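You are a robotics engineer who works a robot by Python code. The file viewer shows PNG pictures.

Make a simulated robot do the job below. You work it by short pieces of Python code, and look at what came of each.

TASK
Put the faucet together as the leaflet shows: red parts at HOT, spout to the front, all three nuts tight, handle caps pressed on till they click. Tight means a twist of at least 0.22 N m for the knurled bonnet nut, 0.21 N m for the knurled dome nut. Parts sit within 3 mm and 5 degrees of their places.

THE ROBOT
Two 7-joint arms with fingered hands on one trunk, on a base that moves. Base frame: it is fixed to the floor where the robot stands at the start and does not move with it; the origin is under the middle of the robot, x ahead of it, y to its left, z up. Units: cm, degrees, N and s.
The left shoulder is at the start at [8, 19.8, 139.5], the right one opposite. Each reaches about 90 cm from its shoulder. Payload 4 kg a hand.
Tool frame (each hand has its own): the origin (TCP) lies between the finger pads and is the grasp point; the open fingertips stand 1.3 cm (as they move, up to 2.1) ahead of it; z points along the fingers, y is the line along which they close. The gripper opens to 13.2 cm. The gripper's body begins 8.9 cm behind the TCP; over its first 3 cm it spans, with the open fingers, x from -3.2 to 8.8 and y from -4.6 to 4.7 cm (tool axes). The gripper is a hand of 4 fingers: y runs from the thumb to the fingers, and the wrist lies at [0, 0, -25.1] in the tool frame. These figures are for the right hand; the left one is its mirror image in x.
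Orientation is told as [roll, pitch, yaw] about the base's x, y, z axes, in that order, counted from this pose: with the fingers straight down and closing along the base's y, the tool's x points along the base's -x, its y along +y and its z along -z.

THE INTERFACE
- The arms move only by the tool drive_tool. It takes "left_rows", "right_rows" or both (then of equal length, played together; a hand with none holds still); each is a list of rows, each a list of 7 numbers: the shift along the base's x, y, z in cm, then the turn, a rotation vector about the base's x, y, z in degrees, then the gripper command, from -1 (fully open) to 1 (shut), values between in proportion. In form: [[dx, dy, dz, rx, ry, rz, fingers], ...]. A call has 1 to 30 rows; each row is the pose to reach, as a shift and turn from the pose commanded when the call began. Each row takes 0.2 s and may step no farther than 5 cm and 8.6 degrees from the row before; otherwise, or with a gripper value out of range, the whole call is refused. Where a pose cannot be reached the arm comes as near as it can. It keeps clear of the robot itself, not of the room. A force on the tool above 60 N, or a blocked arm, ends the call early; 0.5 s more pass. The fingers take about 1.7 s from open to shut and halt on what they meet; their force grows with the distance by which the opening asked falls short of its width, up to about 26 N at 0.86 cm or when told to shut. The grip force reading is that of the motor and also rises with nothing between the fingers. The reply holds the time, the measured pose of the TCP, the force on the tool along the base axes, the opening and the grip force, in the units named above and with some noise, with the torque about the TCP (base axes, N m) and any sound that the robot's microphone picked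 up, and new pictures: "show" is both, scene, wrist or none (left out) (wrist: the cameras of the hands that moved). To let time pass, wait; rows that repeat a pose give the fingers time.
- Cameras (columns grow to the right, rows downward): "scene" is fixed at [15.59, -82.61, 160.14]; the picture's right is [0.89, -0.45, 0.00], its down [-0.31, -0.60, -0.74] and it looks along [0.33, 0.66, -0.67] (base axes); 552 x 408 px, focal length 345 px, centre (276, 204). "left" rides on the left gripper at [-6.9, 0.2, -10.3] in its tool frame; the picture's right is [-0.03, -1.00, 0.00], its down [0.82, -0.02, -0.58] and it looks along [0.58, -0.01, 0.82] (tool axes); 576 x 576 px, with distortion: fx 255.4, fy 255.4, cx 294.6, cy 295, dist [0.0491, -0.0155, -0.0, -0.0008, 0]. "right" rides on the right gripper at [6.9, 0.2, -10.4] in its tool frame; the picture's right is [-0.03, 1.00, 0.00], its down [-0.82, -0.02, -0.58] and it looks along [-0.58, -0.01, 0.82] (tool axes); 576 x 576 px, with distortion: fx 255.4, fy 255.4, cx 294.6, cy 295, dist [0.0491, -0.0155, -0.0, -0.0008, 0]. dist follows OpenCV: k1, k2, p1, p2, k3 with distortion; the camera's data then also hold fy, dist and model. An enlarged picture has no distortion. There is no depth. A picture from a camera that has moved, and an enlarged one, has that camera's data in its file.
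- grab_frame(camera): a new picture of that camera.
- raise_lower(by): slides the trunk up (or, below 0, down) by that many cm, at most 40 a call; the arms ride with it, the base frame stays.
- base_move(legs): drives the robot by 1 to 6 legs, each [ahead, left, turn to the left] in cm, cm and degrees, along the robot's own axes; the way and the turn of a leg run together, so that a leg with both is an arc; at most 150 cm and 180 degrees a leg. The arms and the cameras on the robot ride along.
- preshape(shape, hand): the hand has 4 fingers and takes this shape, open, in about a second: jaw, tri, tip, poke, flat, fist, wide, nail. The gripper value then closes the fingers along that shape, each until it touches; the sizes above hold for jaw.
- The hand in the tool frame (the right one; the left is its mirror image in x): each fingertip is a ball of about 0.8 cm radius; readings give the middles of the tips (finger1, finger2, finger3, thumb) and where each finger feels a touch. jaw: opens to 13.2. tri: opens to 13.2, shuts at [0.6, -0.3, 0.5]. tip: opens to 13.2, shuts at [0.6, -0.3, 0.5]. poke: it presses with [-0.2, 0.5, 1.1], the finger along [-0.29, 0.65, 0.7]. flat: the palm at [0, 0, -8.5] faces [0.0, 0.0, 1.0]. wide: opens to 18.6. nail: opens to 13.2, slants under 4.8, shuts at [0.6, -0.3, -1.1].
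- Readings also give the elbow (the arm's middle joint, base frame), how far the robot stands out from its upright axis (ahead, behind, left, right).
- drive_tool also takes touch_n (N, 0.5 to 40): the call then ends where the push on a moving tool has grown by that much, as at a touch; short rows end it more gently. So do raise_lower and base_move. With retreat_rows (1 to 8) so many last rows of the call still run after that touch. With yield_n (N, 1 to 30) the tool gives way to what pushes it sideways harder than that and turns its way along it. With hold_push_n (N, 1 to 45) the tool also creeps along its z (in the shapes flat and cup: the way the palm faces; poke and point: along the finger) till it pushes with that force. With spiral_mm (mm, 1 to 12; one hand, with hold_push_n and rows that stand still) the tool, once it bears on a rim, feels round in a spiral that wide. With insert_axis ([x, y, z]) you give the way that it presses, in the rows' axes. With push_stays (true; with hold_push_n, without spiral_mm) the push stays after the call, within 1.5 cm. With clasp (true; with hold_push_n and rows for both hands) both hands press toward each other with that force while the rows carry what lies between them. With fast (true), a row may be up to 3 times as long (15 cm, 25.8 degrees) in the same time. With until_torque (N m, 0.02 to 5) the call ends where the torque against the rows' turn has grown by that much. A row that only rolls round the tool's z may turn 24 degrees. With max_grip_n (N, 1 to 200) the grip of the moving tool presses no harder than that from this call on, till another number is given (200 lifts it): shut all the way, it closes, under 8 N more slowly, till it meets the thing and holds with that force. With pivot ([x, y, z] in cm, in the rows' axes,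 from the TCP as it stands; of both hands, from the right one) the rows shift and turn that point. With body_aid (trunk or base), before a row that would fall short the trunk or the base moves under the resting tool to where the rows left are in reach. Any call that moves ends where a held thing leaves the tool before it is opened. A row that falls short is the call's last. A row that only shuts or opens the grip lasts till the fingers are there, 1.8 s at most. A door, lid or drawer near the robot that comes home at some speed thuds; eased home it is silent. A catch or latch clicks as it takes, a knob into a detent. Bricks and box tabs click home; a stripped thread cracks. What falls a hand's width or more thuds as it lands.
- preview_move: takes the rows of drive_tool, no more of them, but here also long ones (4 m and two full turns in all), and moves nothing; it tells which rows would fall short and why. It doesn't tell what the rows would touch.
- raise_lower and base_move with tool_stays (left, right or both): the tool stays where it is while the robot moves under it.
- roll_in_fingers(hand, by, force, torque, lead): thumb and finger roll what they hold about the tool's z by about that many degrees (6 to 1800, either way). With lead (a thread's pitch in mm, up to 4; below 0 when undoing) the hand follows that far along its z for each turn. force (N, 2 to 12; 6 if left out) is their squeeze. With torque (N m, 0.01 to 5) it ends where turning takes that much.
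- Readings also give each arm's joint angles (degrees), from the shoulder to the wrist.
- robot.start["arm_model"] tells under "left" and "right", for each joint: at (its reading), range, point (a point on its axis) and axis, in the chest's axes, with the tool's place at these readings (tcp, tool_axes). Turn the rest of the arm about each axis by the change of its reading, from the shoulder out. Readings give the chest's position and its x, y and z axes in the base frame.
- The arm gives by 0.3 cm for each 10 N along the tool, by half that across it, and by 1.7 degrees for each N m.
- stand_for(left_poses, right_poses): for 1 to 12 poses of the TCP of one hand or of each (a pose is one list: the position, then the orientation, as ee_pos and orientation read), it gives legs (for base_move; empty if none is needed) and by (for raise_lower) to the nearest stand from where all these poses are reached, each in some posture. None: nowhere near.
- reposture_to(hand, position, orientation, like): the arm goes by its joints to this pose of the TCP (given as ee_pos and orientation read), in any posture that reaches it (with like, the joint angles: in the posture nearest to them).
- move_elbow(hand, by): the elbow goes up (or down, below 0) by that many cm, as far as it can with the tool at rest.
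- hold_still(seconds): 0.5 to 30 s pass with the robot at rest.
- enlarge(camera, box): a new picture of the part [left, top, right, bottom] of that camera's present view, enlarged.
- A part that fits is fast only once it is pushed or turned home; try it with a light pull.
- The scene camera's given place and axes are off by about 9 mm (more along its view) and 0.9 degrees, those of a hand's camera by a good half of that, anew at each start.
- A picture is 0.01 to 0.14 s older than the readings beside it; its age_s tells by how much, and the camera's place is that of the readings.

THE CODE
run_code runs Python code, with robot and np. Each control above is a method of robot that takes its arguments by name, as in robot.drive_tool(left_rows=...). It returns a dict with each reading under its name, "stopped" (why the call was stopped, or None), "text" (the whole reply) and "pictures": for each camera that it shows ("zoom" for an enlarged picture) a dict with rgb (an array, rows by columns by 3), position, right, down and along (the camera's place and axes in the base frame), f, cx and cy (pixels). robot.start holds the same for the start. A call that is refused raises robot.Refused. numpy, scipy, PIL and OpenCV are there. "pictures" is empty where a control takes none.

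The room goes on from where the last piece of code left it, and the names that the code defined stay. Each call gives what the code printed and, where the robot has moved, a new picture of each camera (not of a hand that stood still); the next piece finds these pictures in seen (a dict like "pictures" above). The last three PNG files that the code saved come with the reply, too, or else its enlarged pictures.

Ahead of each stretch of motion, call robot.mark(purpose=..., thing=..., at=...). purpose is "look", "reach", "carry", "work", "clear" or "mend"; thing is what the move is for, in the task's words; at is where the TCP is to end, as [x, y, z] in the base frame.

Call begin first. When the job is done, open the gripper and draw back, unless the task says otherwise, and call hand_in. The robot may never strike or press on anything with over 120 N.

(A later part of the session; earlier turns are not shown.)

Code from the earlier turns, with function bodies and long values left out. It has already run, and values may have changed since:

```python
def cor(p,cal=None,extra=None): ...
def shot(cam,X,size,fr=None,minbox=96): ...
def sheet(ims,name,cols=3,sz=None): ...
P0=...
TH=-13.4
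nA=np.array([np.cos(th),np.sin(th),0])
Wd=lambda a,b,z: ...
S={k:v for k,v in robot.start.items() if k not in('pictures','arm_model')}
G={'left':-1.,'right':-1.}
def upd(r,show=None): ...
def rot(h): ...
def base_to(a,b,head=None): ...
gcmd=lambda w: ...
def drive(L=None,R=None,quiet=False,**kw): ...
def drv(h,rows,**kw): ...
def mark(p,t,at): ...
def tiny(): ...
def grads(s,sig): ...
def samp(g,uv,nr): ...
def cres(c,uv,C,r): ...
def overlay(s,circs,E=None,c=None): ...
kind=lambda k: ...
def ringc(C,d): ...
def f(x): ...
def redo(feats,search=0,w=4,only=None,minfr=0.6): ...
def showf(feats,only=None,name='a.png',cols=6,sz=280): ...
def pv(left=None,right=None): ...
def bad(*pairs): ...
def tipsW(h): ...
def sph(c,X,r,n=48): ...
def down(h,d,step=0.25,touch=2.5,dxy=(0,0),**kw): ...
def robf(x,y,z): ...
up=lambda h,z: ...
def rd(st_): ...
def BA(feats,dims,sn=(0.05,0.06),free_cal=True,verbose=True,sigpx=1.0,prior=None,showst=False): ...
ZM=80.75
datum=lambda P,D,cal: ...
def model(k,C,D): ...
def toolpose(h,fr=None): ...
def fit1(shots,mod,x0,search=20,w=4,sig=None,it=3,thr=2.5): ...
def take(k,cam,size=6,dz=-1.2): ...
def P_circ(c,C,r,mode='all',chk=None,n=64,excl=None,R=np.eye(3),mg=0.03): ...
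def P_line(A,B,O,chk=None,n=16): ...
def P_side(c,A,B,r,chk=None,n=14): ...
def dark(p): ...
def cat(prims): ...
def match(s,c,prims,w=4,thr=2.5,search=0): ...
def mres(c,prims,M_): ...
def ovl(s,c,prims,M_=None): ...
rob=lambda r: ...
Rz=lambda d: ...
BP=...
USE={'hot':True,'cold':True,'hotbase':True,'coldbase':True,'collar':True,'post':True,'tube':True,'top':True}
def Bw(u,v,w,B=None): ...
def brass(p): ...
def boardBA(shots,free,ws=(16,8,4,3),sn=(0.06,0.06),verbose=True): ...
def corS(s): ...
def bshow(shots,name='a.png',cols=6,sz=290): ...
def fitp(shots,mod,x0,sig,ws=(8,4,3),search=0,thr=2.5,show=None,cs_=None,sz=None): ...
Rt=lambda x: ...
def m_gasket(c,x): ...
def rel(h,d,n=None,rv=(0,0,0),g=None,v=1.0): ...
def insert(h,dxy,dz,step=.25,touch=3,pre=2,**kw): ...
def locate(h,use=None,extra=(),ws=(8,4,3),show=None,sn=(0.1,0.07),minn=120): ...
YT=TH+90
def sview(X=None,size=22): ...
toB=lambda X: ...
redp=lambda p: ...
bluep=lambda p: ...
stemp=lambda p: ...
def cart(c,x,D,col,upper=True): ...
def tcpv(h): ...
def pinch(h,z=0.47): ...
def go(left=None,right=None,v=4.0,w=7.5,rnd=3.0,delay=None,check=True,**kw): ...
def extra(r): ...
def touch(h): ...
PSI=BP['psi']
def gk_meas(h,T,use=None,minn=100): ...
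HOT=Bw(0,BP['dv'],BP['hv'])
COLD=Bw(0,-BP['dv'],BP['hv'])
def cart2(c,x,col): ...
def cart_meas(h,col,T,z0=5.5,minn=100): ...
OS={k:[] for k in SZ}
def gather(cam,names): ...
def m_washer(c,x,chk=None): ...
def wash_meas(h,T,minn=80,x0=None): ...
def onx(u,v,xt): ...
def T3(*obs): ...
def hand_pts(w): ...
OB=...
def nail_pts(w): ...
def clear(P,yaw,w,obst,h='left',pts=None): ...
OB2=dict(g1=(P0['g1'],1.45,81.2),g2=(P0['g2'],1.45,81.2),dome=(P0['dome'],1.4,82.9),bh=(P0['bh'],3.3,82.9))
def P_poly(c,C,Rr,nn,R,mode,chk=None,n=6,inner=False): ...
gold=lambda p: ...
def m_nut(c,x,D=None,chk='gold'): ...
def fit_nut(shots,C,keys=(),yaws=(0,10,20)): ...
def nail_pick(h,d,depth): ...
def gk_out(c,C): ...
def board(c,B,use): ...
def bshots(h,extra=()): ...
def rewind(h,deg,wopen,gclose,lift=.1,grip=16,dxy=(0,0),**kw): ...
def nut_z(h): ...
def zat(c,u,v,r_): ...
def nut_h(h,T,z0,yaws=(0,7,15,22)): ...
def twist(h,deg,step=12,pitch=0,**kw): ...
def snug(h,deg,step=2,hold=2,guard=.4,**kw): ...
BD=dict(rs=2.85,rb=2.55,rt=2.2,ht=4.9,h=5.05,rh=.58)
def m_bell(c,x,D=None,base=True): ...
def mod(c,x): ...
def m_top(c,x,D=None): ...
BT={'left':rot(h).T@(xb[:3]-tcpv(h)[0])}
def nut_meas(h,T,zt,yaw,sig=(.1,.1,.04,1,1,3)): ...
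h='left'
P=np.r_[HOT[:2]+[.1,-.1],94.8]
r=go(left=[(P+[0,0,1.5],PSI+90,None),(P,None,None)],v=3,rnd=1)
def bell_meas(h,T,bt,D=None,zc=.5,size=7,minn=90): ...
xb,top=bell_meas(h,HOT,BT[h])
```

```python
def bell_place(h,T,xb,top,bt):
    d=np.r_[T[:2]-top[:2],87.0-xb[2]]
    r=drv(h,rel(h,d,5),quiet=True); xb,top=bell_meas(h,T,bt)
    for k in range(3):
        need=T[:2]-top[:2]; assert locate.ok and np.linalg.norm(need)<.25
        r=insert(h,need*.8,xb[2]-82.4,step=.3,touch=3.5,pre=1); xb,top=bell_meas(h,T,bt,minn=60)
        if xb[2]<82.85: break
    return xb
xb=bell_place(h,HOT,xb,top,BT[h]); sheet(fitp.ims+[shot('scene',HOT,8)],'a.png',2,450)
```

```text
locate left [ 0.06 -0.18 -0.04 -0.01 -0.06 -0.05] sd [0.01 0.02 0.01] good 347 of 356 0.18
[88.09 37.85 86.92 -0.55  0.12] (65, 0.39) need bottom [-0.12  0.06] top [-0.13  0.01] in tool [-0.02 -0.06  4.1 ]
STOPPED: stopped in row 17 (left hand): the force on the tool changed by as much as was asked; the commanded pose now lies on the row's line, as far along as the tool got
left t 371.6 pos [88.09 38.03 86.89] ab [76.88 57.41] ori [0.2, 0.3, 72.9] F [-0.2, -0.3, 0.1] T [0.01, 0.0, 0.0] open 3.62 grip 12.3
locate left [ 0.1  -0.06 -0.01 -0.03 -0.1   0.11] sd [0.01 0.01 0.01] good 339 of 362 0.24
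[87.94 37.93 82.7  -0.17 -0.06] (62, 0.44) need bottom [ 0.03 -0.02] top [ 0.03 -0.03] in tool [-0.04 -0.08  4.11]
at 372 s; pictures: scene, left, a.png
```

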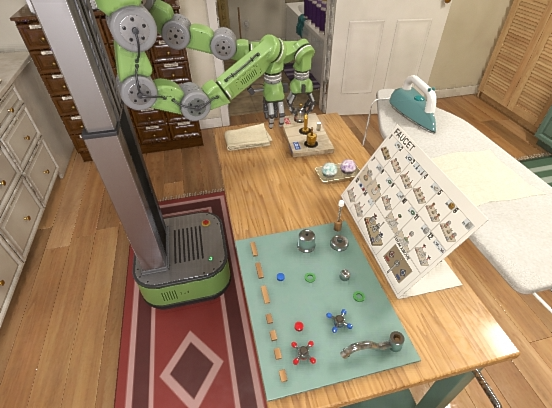

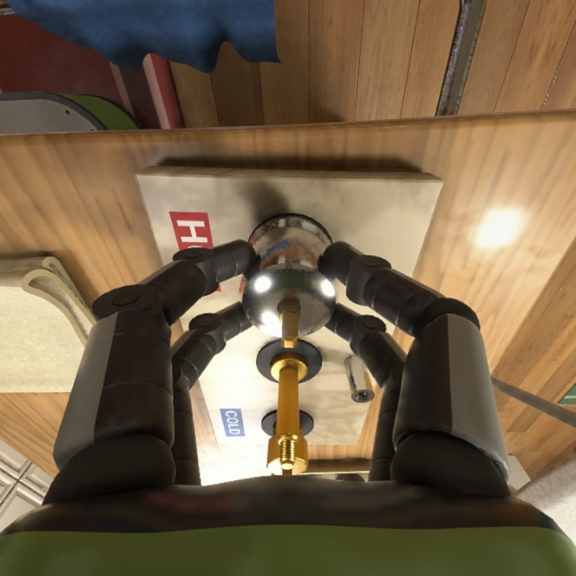

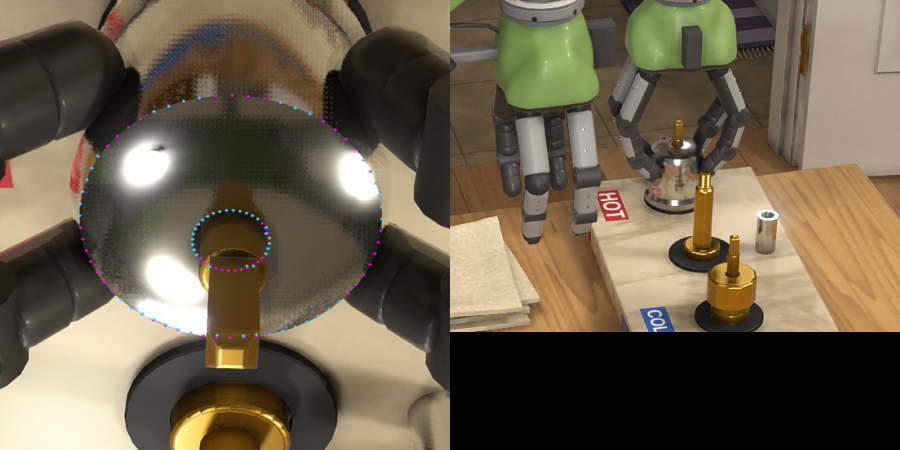

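```python
USE['gk1']=False
mark('clear','bell cover on HOT',robf(50,22,96))
r=drive(L=[[0,0,0,0,0,0,gcmd(5.4)]]*2,quiet=True)
r=go(left=[(up('left',93),None,None),(robf(50,22,96),170,gcmd(5.8))],rnd=1.5); v1=sview(size=14)
h='right'; C=np.r_[P0['bell2'][:2],ZM]; P0['bell2']=C+[0,0,2.5]
mark('reach','second bell cover',C+[0,0,4.15])
r=base_to(10,-10.5); gather('right',['flange','bell2']); gather('left',['flange','rod'])
r=go(right=[(C+Wd(0,-2,12),TH,None),(C+[0,0,7.2],TH,gcmd(5.3))],v=3,rnd=1.5); gather('right',['flange'])
s=shot(h,C+[0,0,4.5],7); xb,sd,q=fitp([s],m_top,np.r_[C,0,0],[.3,.3,.08,.01,.01],ws=(10,5,3),search=40,thr=1.5); ims=fitp.ims; d=xb[:3]-tcpv(h)[0]; print(xb,q,d)
sheet([v1]+ims+OS['flange'][-3:],'a.png',3,450)
```

```text
left t 377.5 pos [75.9  52.08 95.92] ab [61.76 68.25] ori [-0.2, -0.2, 169.9] F [-0.3, 0.6, 0.8] T [-0.01, 0.03, 0.0] open 5.72 grip 0.1
base [10.57 -9.34] -13.0 chest [8.22, -11.63, 134.18]
right t 382.8 pos [ 53.39 -26.28  87.97] ab [ 58.03 -13.19] ori [0.3, 0.1, -13.5] F [0.8, 0.0, 0.5] T [0.03, -0.01, 0.02] open 5.39 grip 0.1
[ 53.34 -26.09  80.76   0.    -0.  ] (97, 0.31) [ 0.12  0.04 -7.11]
at 383 s; pictures: scene, right, left, a.png
```

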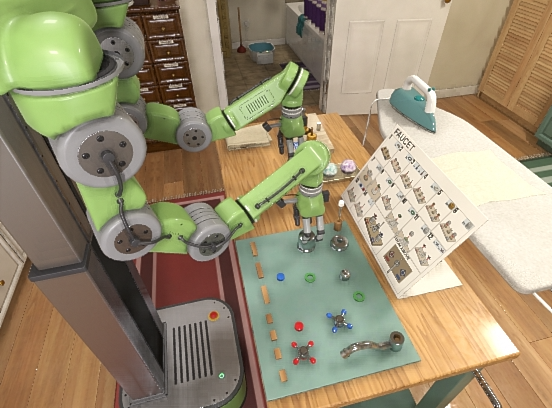

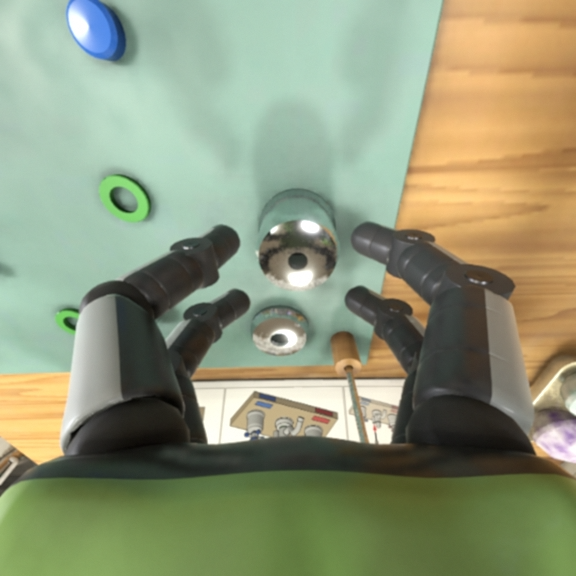

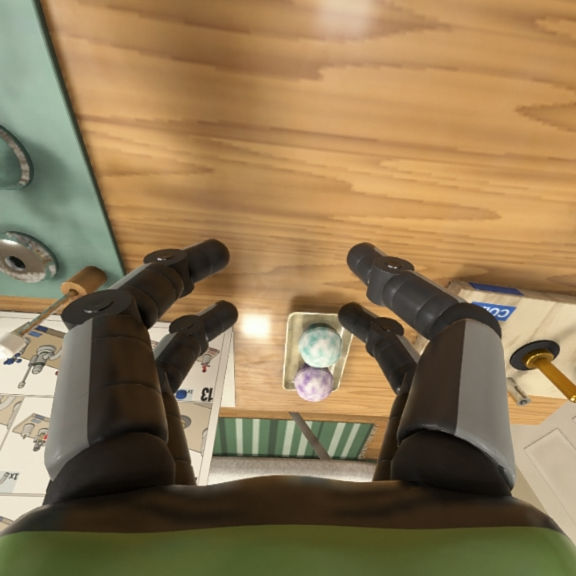

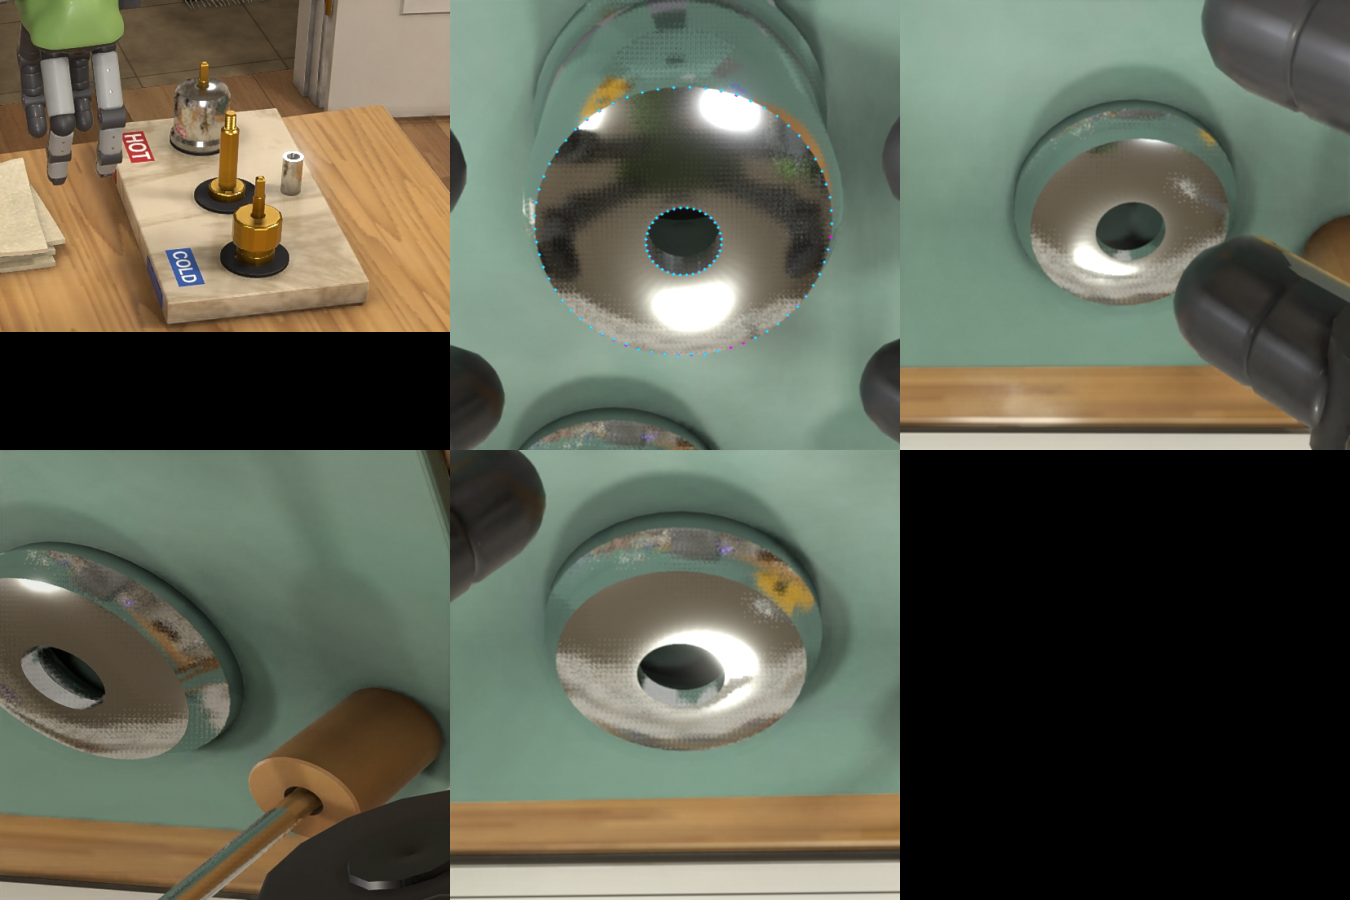

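```python
r=insert(h,d[:2]*.8,-d[2]-4.15,step=.55,touch=3,pre=1); assert not r['stopped']
r=drive(R=[[0,0,0,0,0,0,gcmd(1.8)]]*3,max_grip_n=12); touch(h)
assert all(t is not None for t in S['right_touch'])
s=shot(h,C+[0,0,4.5],7); xb,sd,q=fitp([s],m_top,xb,[.3,.3,.05,1,1],ws=(10,5,3),search=20,thr=1.5); BT['right']=rot(h).T@(xb[:3]-tcpv(h)[0]); print(xb,q,BT)
mark('carry','second bell cover',robf(48,-30,97))
r=go(right=[(up('right',93),None,None),(robf(48,-30,97),40,None)],v=3.5,rnd=2,quiet=True); touch(h)
FD=dict(rs=2.8,rb=2.8,rt=2.42,ht=1.35,h=1.62,rh=.85)
sh=[OS['flange'][0],OS['flange'][2],OS['flange'][-3],OS['flange'][-1]]; cs_=[cor(s) for s in sh]; ks=['rs','rt','ht','h','rh']
def m_fl(c,x,D=None): return m_top(c,x,D or FD)+[P_circ(c,np.array(x[:3]),(D or FD)['rs'],'near',None,R=Rt(x[3:5]))]
def mod(c,x):
    i=[np.allclose(c['position'],k['position']) for k in cs_].index(True)
    return m_fl(c,np.r_[x[:2]+x[7+2*i:9+2*i],ZM,0,0],dict(zip(ks,x[2:7])))
x,sd,q=fitp(sh,mod,np.r_[P0['flange'][:2],[FD[k] for k in ks],np.zeros(8)],[.2,.2]+[.15]*5+[.08]*8,ws=(14,8,5,3),thr=1.5,cs_=cs_); print(x,sd,q); sheet(fitp.ims,'a.png',4,400)
```

```text
right t 384.5 pos [ 53.43 -26.3   84.87] ab [ 58.07 -13.2 ] ori [0.3, 0.1, -13.5] F [-0.1, -0.1, 0.0] T [0.04, -0.04, 0.02] open 5.39 grip 0.0
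right t 386.1 pos [ 53.41 -26.29  84.84] ab [ 58.05 -13.2 ] ori [0.3, 0.1, -13.5] F [0.6, 0.4, -0.6] T [0.0, 0.0, 0.0] open 3.69 grip 8.1
right touch [[1.42, 2.1, 0.45], [-1.47, 2.09, 0.5], [-1.62, -2.23, 0.55], [1.52, -1.93, 0.56]]
[ 53.53 -26.15  80.74   0.08   0.29] (69, 0.23) {'left': array([ 0.01, -0.03,  4.14]), 'right': array([-0.15, -0.07,  4.09])}
right touch [[1.56, 2.05, 0.51], [-1.54, 2.12, 0.47], [-1.7, -2.23, 0.46], [1.57, -1.95, 0.4]]
[ 62.48 -30.2    2.75   2.36   1.29   1.66   0.85   0.04   0.    -0.08  -0.1    0.13   0.04  -0.08   0.06] [0.04 0.04 0.02 0.01 0.03 0.02 0.   0.04 0.04 0.04 0.04 0.04 0.04 0.04 0.04] (303, 0.41)
at 389 s; pictures: scene, right, a.png
```

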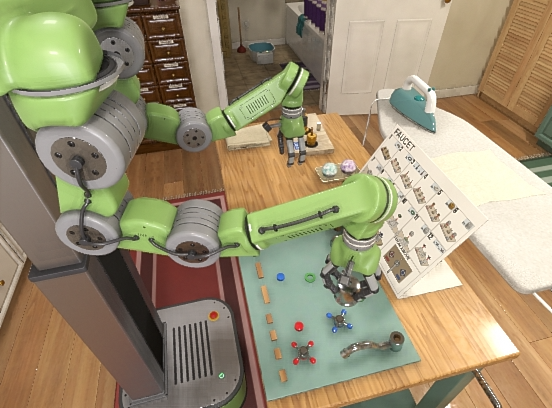

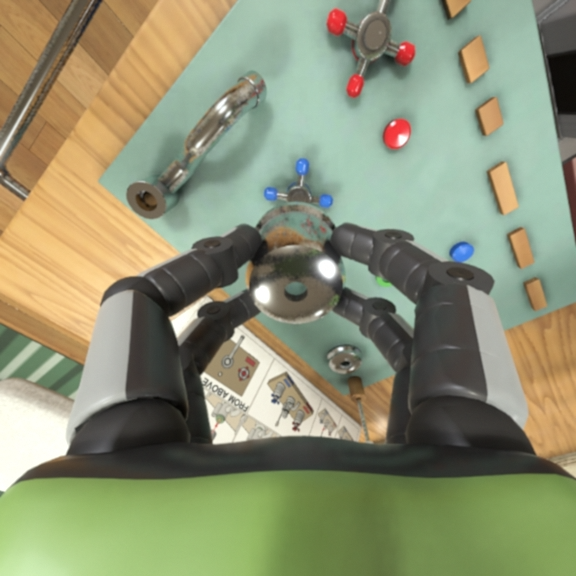

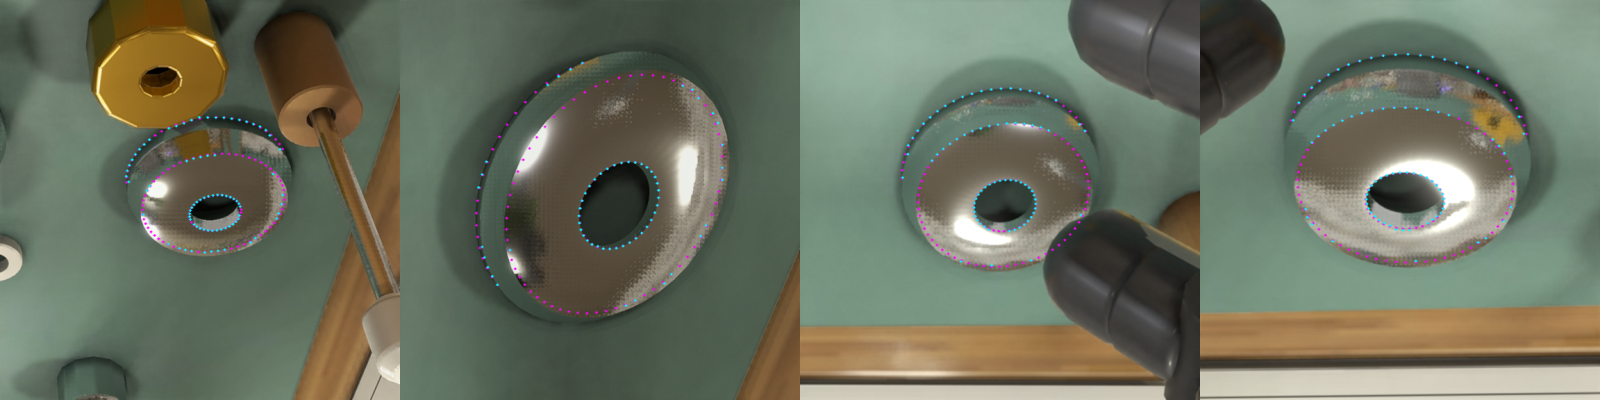

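```python
FD.update(rs=2.77,rt=2.39,ht=1.3,h=1.66,rh=.85); C=np.r_[x[:2],ZM]; P0['flange']=C+[0,0,1]; h='left'; YF=TH+262
print(clear(C+[0,0,1.45],YF,5.8,dict(holder=OB['holder'],knob=OB['knob'],dome=OB2['dome'])))
gather('right',['spout','rh','bh','rcap'])
mark('reach','flange',C+[0,0,1.45])
r=go(left=[(Wd(62,-9,96),235,None),(C+[0,0,13],YF,None),(C+[0,0,3.8],YF,None)],v=3,rnd=1.5); print(S['left_joint angles'])
s=shot(h,C+[0,0,1],7); xf,sd,q=fitp([s],m_fl,np.r_[C,0,0],[.3,.3,.08,.01,.01],ws=(10,5,3),search=40,thr=1.5); d=xf[:3]-tcpv(h)[0]; print(xf,q,d); sheet(fitp.ims,'a.png',1,400)
```

```text
{'holder': 3.2, 'knob': 1.89, 'dome': 7.92}
left t 393.3 pos [ 62.31 -30.38  84.22] ab [ 67.65 -15.11] ori [-0.2, -0.1, -111.5] F [-1.9, -0.1, 0.1] T [-0.02, 0.01, 0.03] open 5.73 grip 0.1
[-27.8, 43.1, -5.2, 56.2, 141.7, 115.5, 160.7]
[ 62.71 -30.22  80.68   0.     0.  ] (80, 0.54) [ 0.2  -0.07 -3.57]
at 393 s; pictures: scene, left, a.png
```

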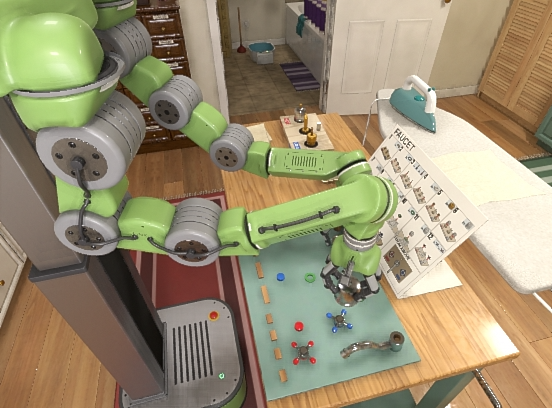

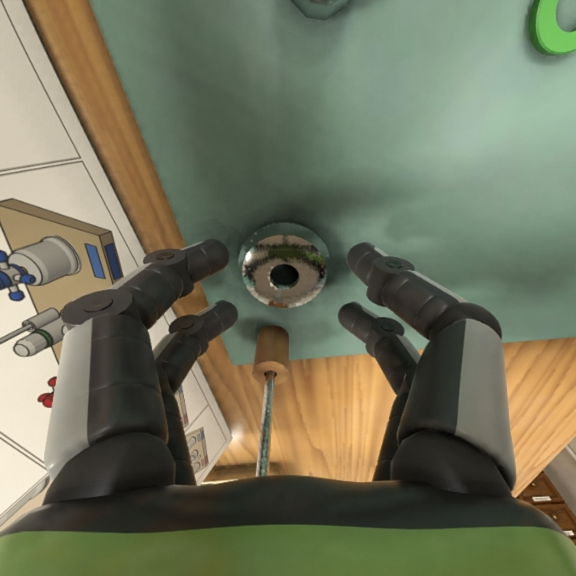

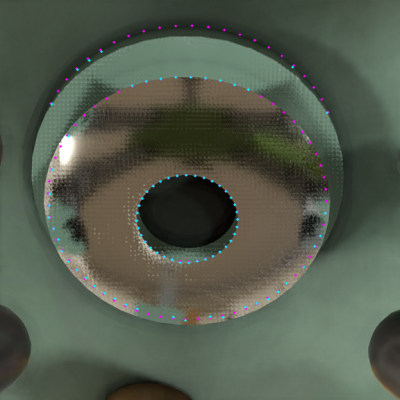

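```python
r=insert(h,d[:2],2.5,step=.35,touch=2.5,pre=1); touch(h)
r=drive(L=[[0,0,0,0,0,0,gcmd(2.0)]]*4,max_grip_n=14); touch(h); print(S['left_fingertips'])
mark('carry','flange',robf(50,14,96))
r=drive(L=[[0,0,z,0,0,0,G[h]] for z in(.3,.9,1.7,2.5)]); touch(h)
s=shot(h,tcpv(h)[0],7); xf,sd,q=fitp([s],m_fl,np.r_[tcpv(h)[0]-[0,0,1.45],0,0],[.3,.3,.1,2,2],ws=(10,5,3),search=20,thr=1.5); FT=rot(h).T@(xf[:3]-tcpv(h)[0]); print(xf,sd,q,FT); sheet(fitp.ims,'a.png',1,400)
```

```text
STOPPED: stopped in row 9 (left hand): the force on the tool changed by as much as was asked; the commanded pose now lies on the row's line, as far along as the tool got
left t 395.7 pos [ 62.6  -30.28  82.27] ab [ 67.91 -14.95] ori [-0.1, -0.1, -111.4] F [1.0, 1.9, 0.8] T [0.06, -0.05, 0.04] open 5.72 grip 0.1
left touch [None, [1.81, 3.68, 1.45], None, None]
left t 398.0 pos [ 62.56 -30.22  82.2 ] ab [ 67.86 -14.9 ] ori [-0.1, -0.1, -111.5] F [0.6, 0.4, 0.6] T [0.01, -0.05, -0.02] open 3.65 grip 14.1
left touch [[-1.53, 2.03, 0.55], [1.57, 2.3, 0.51], [1.51, -2.1, 0.48], [-1.46, -1.97, 0.47]]
[[-1.81, 2.52, 0.42], [1.72, 2.72, 0.41], [1.82, -2.46, 0.5], [-1.89, -2.33, 0.47]]
left t 399.3 pos [ 62.66 -30.31  84.74] ab [ 67.98 -14.96] ori [-0.2, -0.2, -111.5] F [-0.2, 0.7, -0.5] T [-0.02, -0.05, 0.0] open 3.65 grip 14.3
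left touch [[-1.45, 2.05, 0.54], [1.57, 2.37, 0.51], [1.46, -2.13, 0.54], [-1.53, -1.96, 0.36]]
[ 62.97 -30.15  83.24   0.34  -0.38] [0.02 0.02 0.02 0.37 0.55] (68, 0.37) [0.05 0.11 1.51]
at 399 s; pictures: scene, left, a.png
```

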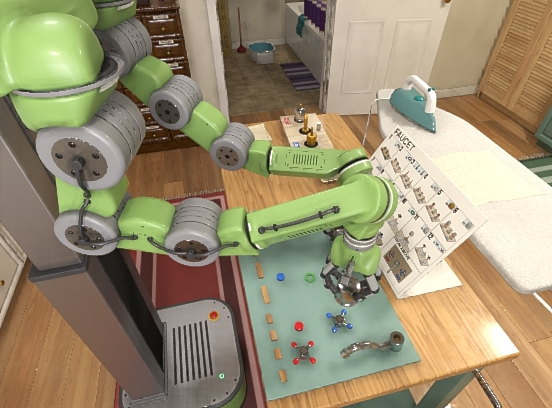

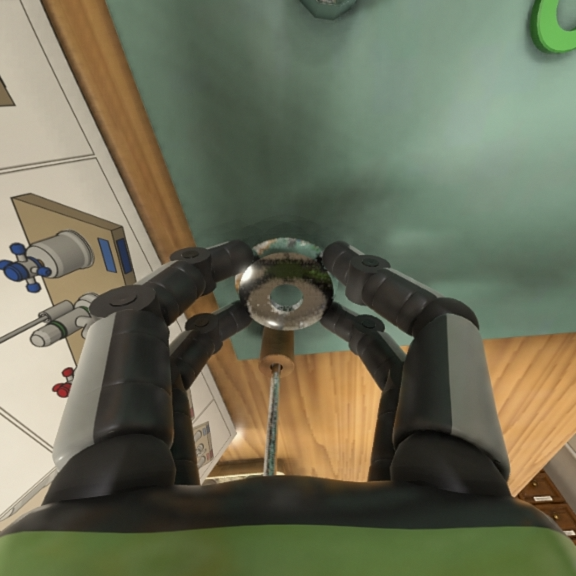

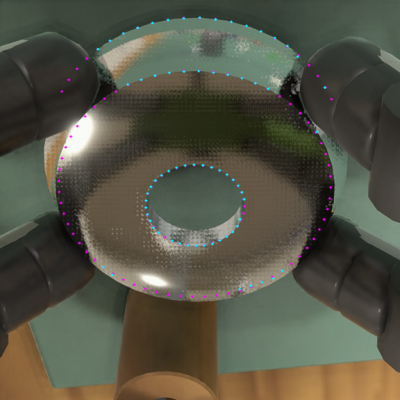

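```python
r=go([(up('left',90)-1*nA,None,None),(Wd(62,-14,96),230,None),(robf(50,14,99),PSI+180,None)],[(robf(50,-12,100),PSI+90,None)],v=3,rnd=1.5,delay={'right':5},quiet=True); touch('left'); touch('right')
r=base_to(11.8,45); r=upd(robot.raise_lower(by=-3.5)); touch('left'); touch('right'); print(S['chest position'])
h='right'; P=np.r_[COLD[:2]+[.15,-.15],94.8]
mark('carry','bell cover on COLD',np.r_[COLD[:2],86.8])
r=go(right=[(P+[0,0,1.2],PSI+90,None),(P,None,None)],v=3,rnd=1)
xb,top=bell_meas(h,COLD,BT[h]); sheet(fitp.ims+[shot('left',tcpv('left')[0],7)],'a.png',2,400)
```

```text
left touch [[-1.47, 2.01, 0.41], [1.6, 2.35, 0.57], [1.5, -2.19, 0.5], [-1.55, -2.12, 0.55]]
right touch [[1.53, 2.09, 0.46], [-1.51, 2.11, 0.43], [-1.69, -2.21, 0.48], [1.53, -1.99, 0.45]]
base [11.02 46.14] -13.0 chest [22.05, 41.94, 134.16]
left touch [[-1.52, 2.12, 0.4], [1.65, 2.29, 0.53], [1.5, -2.25, 0.56], [-1.46, -2.08, 0.52]]
right touch [[1.49, 2.02, 0.54], [-1.49, 2.12, 0.59], [-1.67, -2.17, 0.44], [1.6, -1.91, 0.4]]
[21.95, 42.01, 130.76]
right t 411.1 pos [82.24 18.26 94.71] ab [75.77 36.82] ori [0.1, 0.1, 72.6] F [0.0, -0.5, -2.5] T [0.01, 0.01, 0.0] open 3.63 grip 12.3
locate right [ 0.11  0.01  0.03  0.   -0.04  0.  ] sd [0.02 0.03 0.01] good 205 of 211 0.18
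[82.2  18.61 90.52  0.07 -0.09] (77, 0.21) need bottom [-0.19 -0.05] top [-0.18 -0.04] in tool [-0.18 -0.07  4.09]
at 411 s; pictures: scene, right, left, a.png
```

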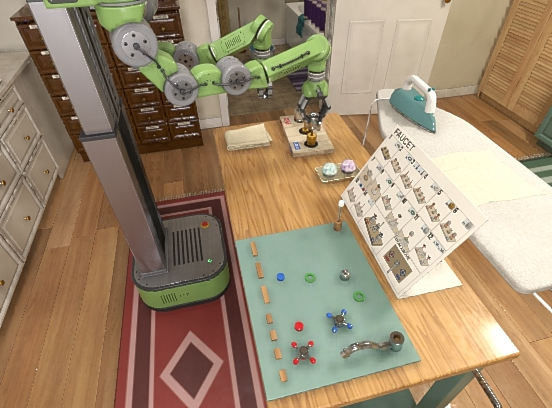

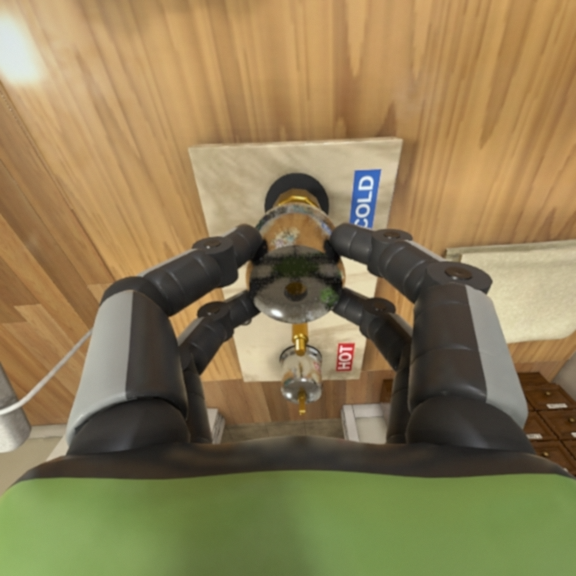

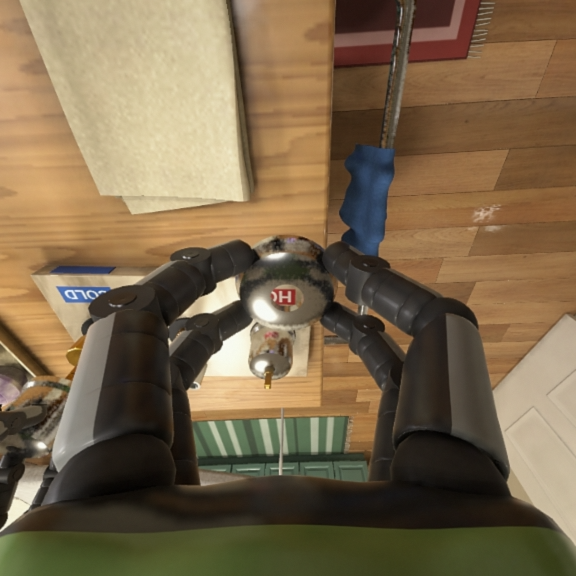

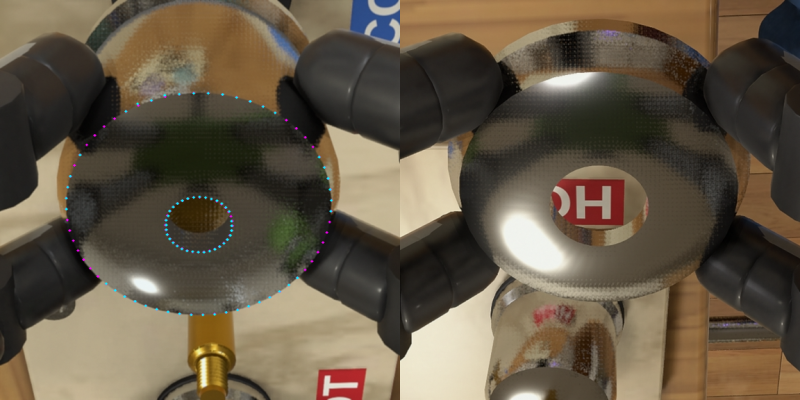

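```python
xb=bell_place(h,COLD,xb,top,BT[h]); ims=fitp.ims
assert xb[2]<82.85
USE['gk-1']=False
mark('clear','bell cover on COLD',robf(48,-20,96))
r=drive(R=[[0,0,0,0,0,0,gcmd(5.4)]]*2,quiet=True)
r=go(right=[(up('right',93),None,None),(robf(48,-20,96),YT,None)],rnd=1.5)
POST=Bw(0,0,0); print(pv(left=[(np.r_[POST[:2],95],PSI+180,None),(np.r_[POST[:2],84],None,None)]))
sheet(ims+[sview(size=14)],'a.png',2,400)
```

```text
locate right [ 0.12  0.07  0.05  0.   -0.13 -0.  ] sd [0.02 0.02 0.01] good 271 of 275 0.25
[81.97 18.61 87.03 -0.15 -0.09] (68, 0.27) need bottom [ 0.03 -0.05] top [ 0.04 -0.07] in tool [-0.17 -0.07  4.1 ]
STOPPED: stopped in row 17 (right hand): the force on the tool changed by as much as was asked; the commanded pose now lies on the row's line, as far along as the tool got
right t 417.5 pos [81.95 18.19 86.94] ab [75.5  36.69] ori [0.0, 0.1, 72.6] F [0.2, 0.8, -0.3] T [-0.01, -0.01, 0.03] open 3.62 grip 12.5
locate right [ 0.   -0.05  0.08  0.03 -0.13  0.07] sd [0.01 0.01 0.01] good 271 of 297 0.26
[82.03 18.49 82.71  0.   -0.01] (64, 0.33) need bottom [-0.02  0.06] top [-0.02  0.06] in tool [-0.2  -0.07  4.09]
right t 421.7 pos [63.66 11.94 95.98] ab [59.16 26.37] ori [-0.2, -0.1, 77.0] F [0.8, 0.1, 0.7] T [0.02, -0.02, -0.01] open 5.48 grip 0.0
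every row is in reach
at 422 s; pictures: scene, right, a.png
```

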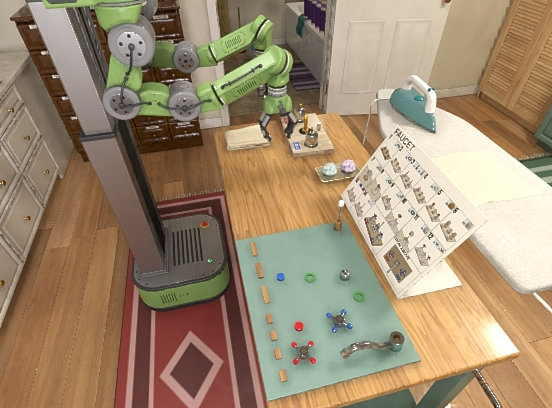

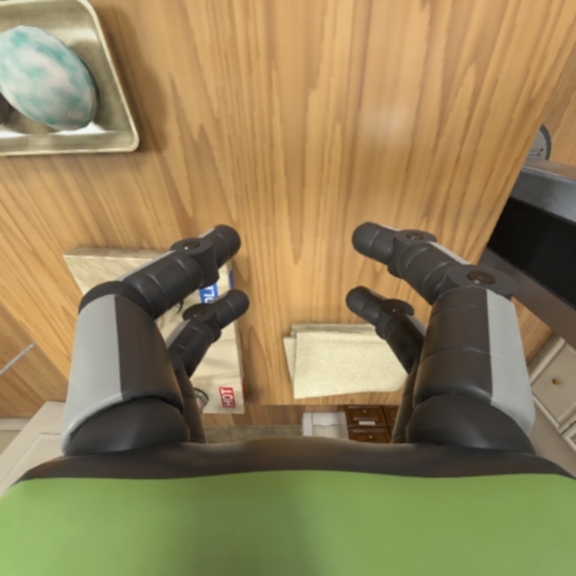

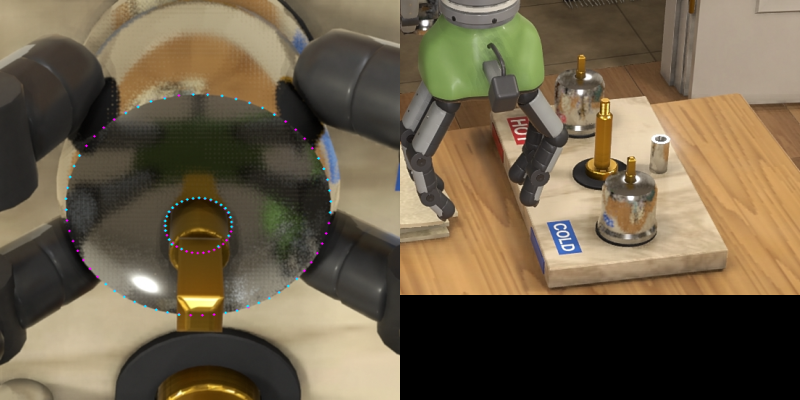

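```python
h='left'; P=np.r_[POST[:2]+[-.05,-.05],92.7]
mark('carry','flange on the centre post',np.r_[POST[:2],84.2])
r=go(left=[(P+[0,0,2.3],PSI+180,None),(P,None,None)],v=3,rnd=1)
xb,top=bell_meas(h,POST,FT,FD,zc=0); ims=fitp.ims
assert locate.ok
d=np.r_[POST[:2]-top[:2],88.3-xb[2]]
r=drv(h,rel(h,d,5),quiet=True); xb,top=bell_meas(h,POST,FT,FD,zc=0); sheet(ims+fitp.ims,'a.png',2,450); bshow(locate.sh,'b.png')
```

```text
left t 424.9 pos [84.9  28.17 92.77] ab [76.06 47.08] ori [-0.2, 0.2, 163.0] F [0.4, -0.9, -1.6] T [0.0, 0.02, 0.01] open 3.58 grip 14.1
locate left [ 0.11 -0.06 -0.07 -0.   -0.05  0.06] sd [0.02 0.02 0.02] good 123 of 138 0.33
[84.86 28.18 91.25 -0.26 -0.34] (58, 0.6) need bottom [0.13 0.05] top [0.14 0.04] in tool [-0.    0.1   1.52]
locate left [ 0.09 -0.26 -0.06  0.03 -0.02  0.04] sd [0.02 0.02 0.01] good 114 of 128 0.17
[85.09 28.23 88.15 -0.05 -0.01] (58, 0.52) need bottom [-0.1  0. ] top [-0.1  0. ] in tool [-0.01  0.09  1.52]
at 426 s; pictures: scene, left, a.png, b.png
```

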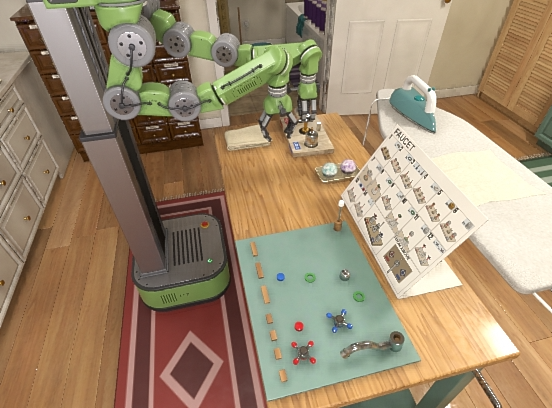

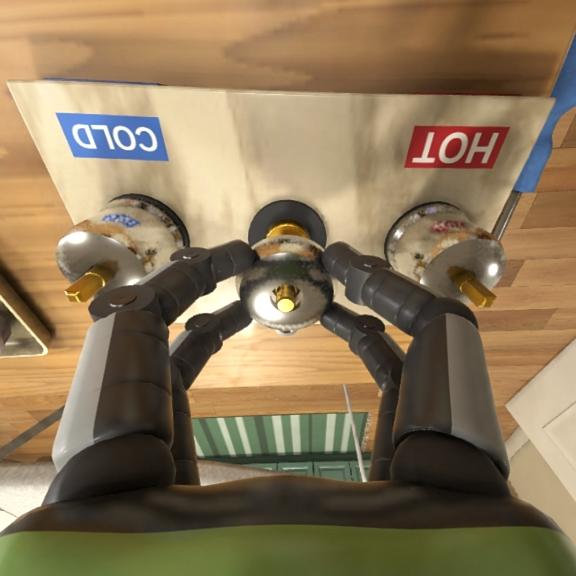

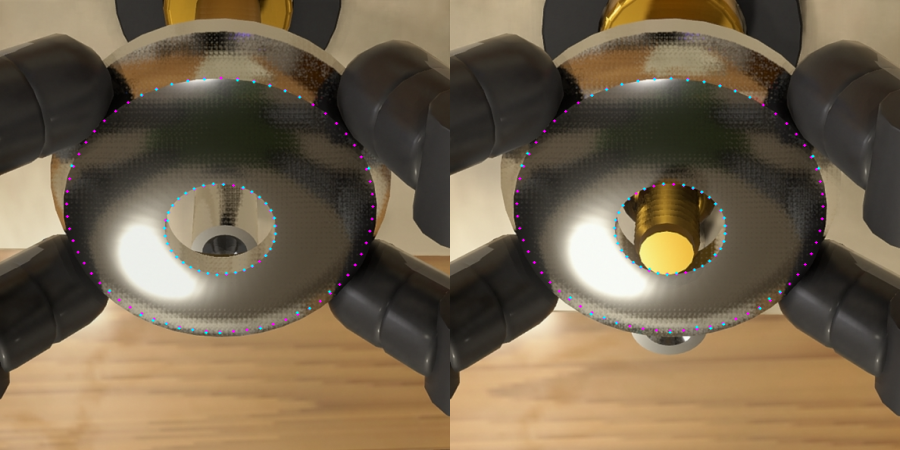

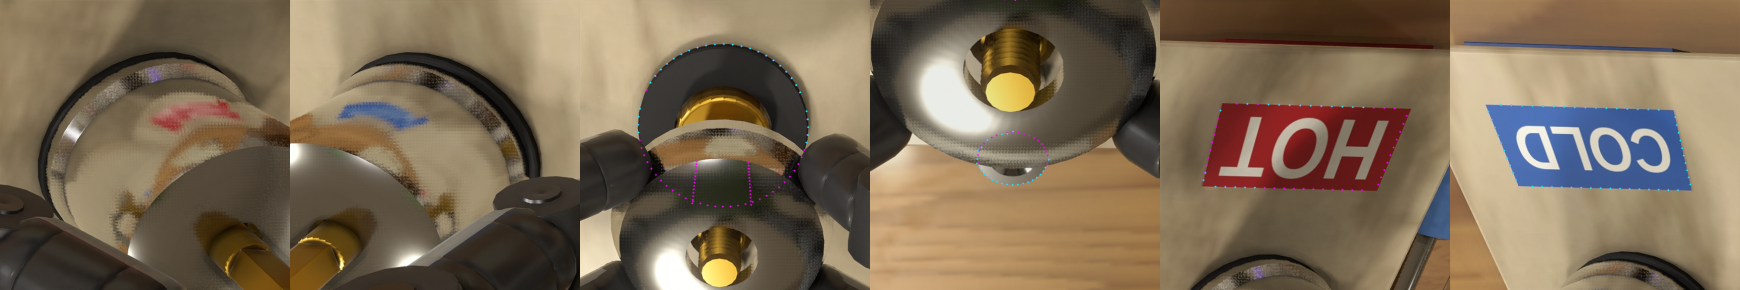

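```python
for k in range(3):
    need=POST[:2]-top[:2]; assert np.linalg.norm(need)<.25
    r=insert(h,need*.9,xb[2]-82.4,step=.35,touch=3.5,pre=1); touch(h); xb,top=bell_meas(h,POST,FT,FD,zc=0,minn=50)
    if xb[2]<82.85: break
sheet(fitp.ims+[shot('scene',POST+[0,0,1],8)],'a.png',2,450)
```

```text
STOPPED: stopped in row 18 (left hand): the force on the tool changed by as much as was asked; the commanded pose now lies on the row's line, as far along as the tool got
left t 430.8 pos [84.82 28.41 84.3 ] ab [75.93 47.29] ori [-0.2, 0.1, 163.0] F [-0.7, -0.5, -0.4] T [-0.01, -0.01, 0.01] open 3.64 grip 13.8
left touch [[-1.51, 2.17, 0.37], [1.59, 2.26, 0.57], [1.64, -2.06, 0.49], [-1.56, -2.01, 0.53]]
locate left [ 0.26 -0.18 -0.14  0.01 -0.03  0.06] sd [0.01 0.02 0.01] good 88 of 96 0.24
[84.94 28.26 82.7  -0.19 -0.34] (41, 0.73) need bottom [ 0.04 -0.02] top [ 0.05 -0.03] in tool [0.03 0.1  1.5 ]
at 431 s; pictures: scene, left, a.png
```

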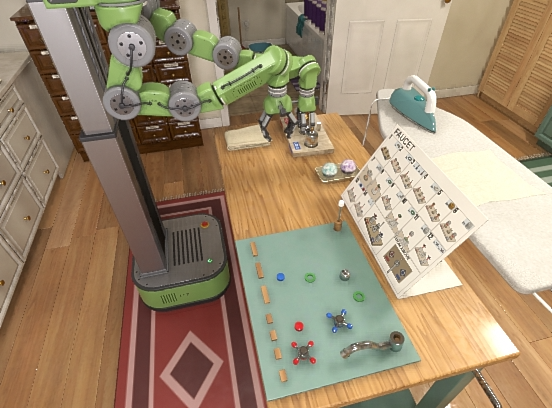

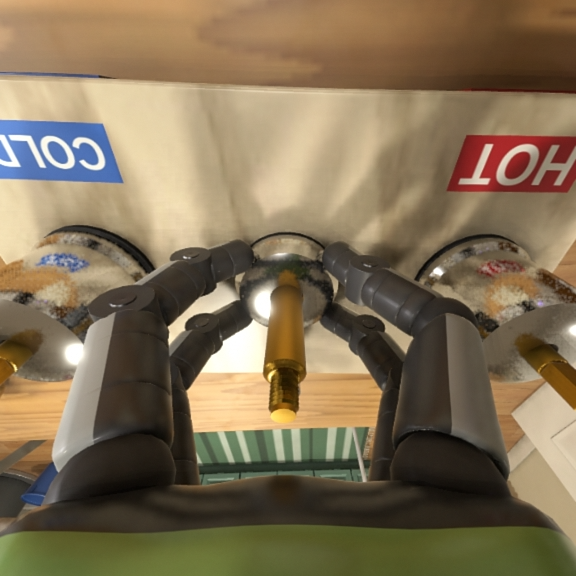

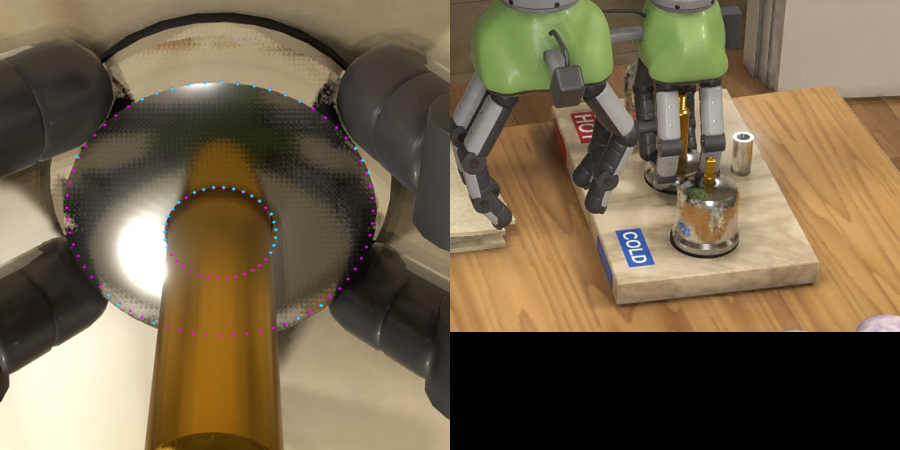

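```python
USE['gk0']=False
mark('clear','flange',robf(48,8,96))
r=drive(L=[[0,0,0,0,0,0,gcmd(5.2)]]*2,quiet=True)
r=go(left=[(up('left',94),None,None),(robf(48,6,96),120,None)],rnd=1.5)
locate('left',minn=80)
sb={v:shot('left',Bw(0,v*BP['dv'],4),8) for v in(1,-1)}; sp=shot('left',Bw(0,0,5),10)
sheet([sb[1],sp,sb[-1]]+OS['spout'],'a.png',4,430); print(len(OS['spout']),[s['cam'] for s in OS['spout']])
```

```text
left t 435.3 pos [69.6  37.4  96.08] ab [59.04 52.51] ori [0.3, 0.1, 120.2] F [0.5, -0.2, -0.3] T [-0.02, -0.03, -0.02] open 5.25 grip 0.0
locate left [ 0.04 -0.13 -0.09 -0.02 -0.   -0.08] sd [0.03 0.03 0.03] good 198 of 201 0.12
3 ['right', 'scene', 'right']
at 435 s; pictures: scene, left, a.png
```

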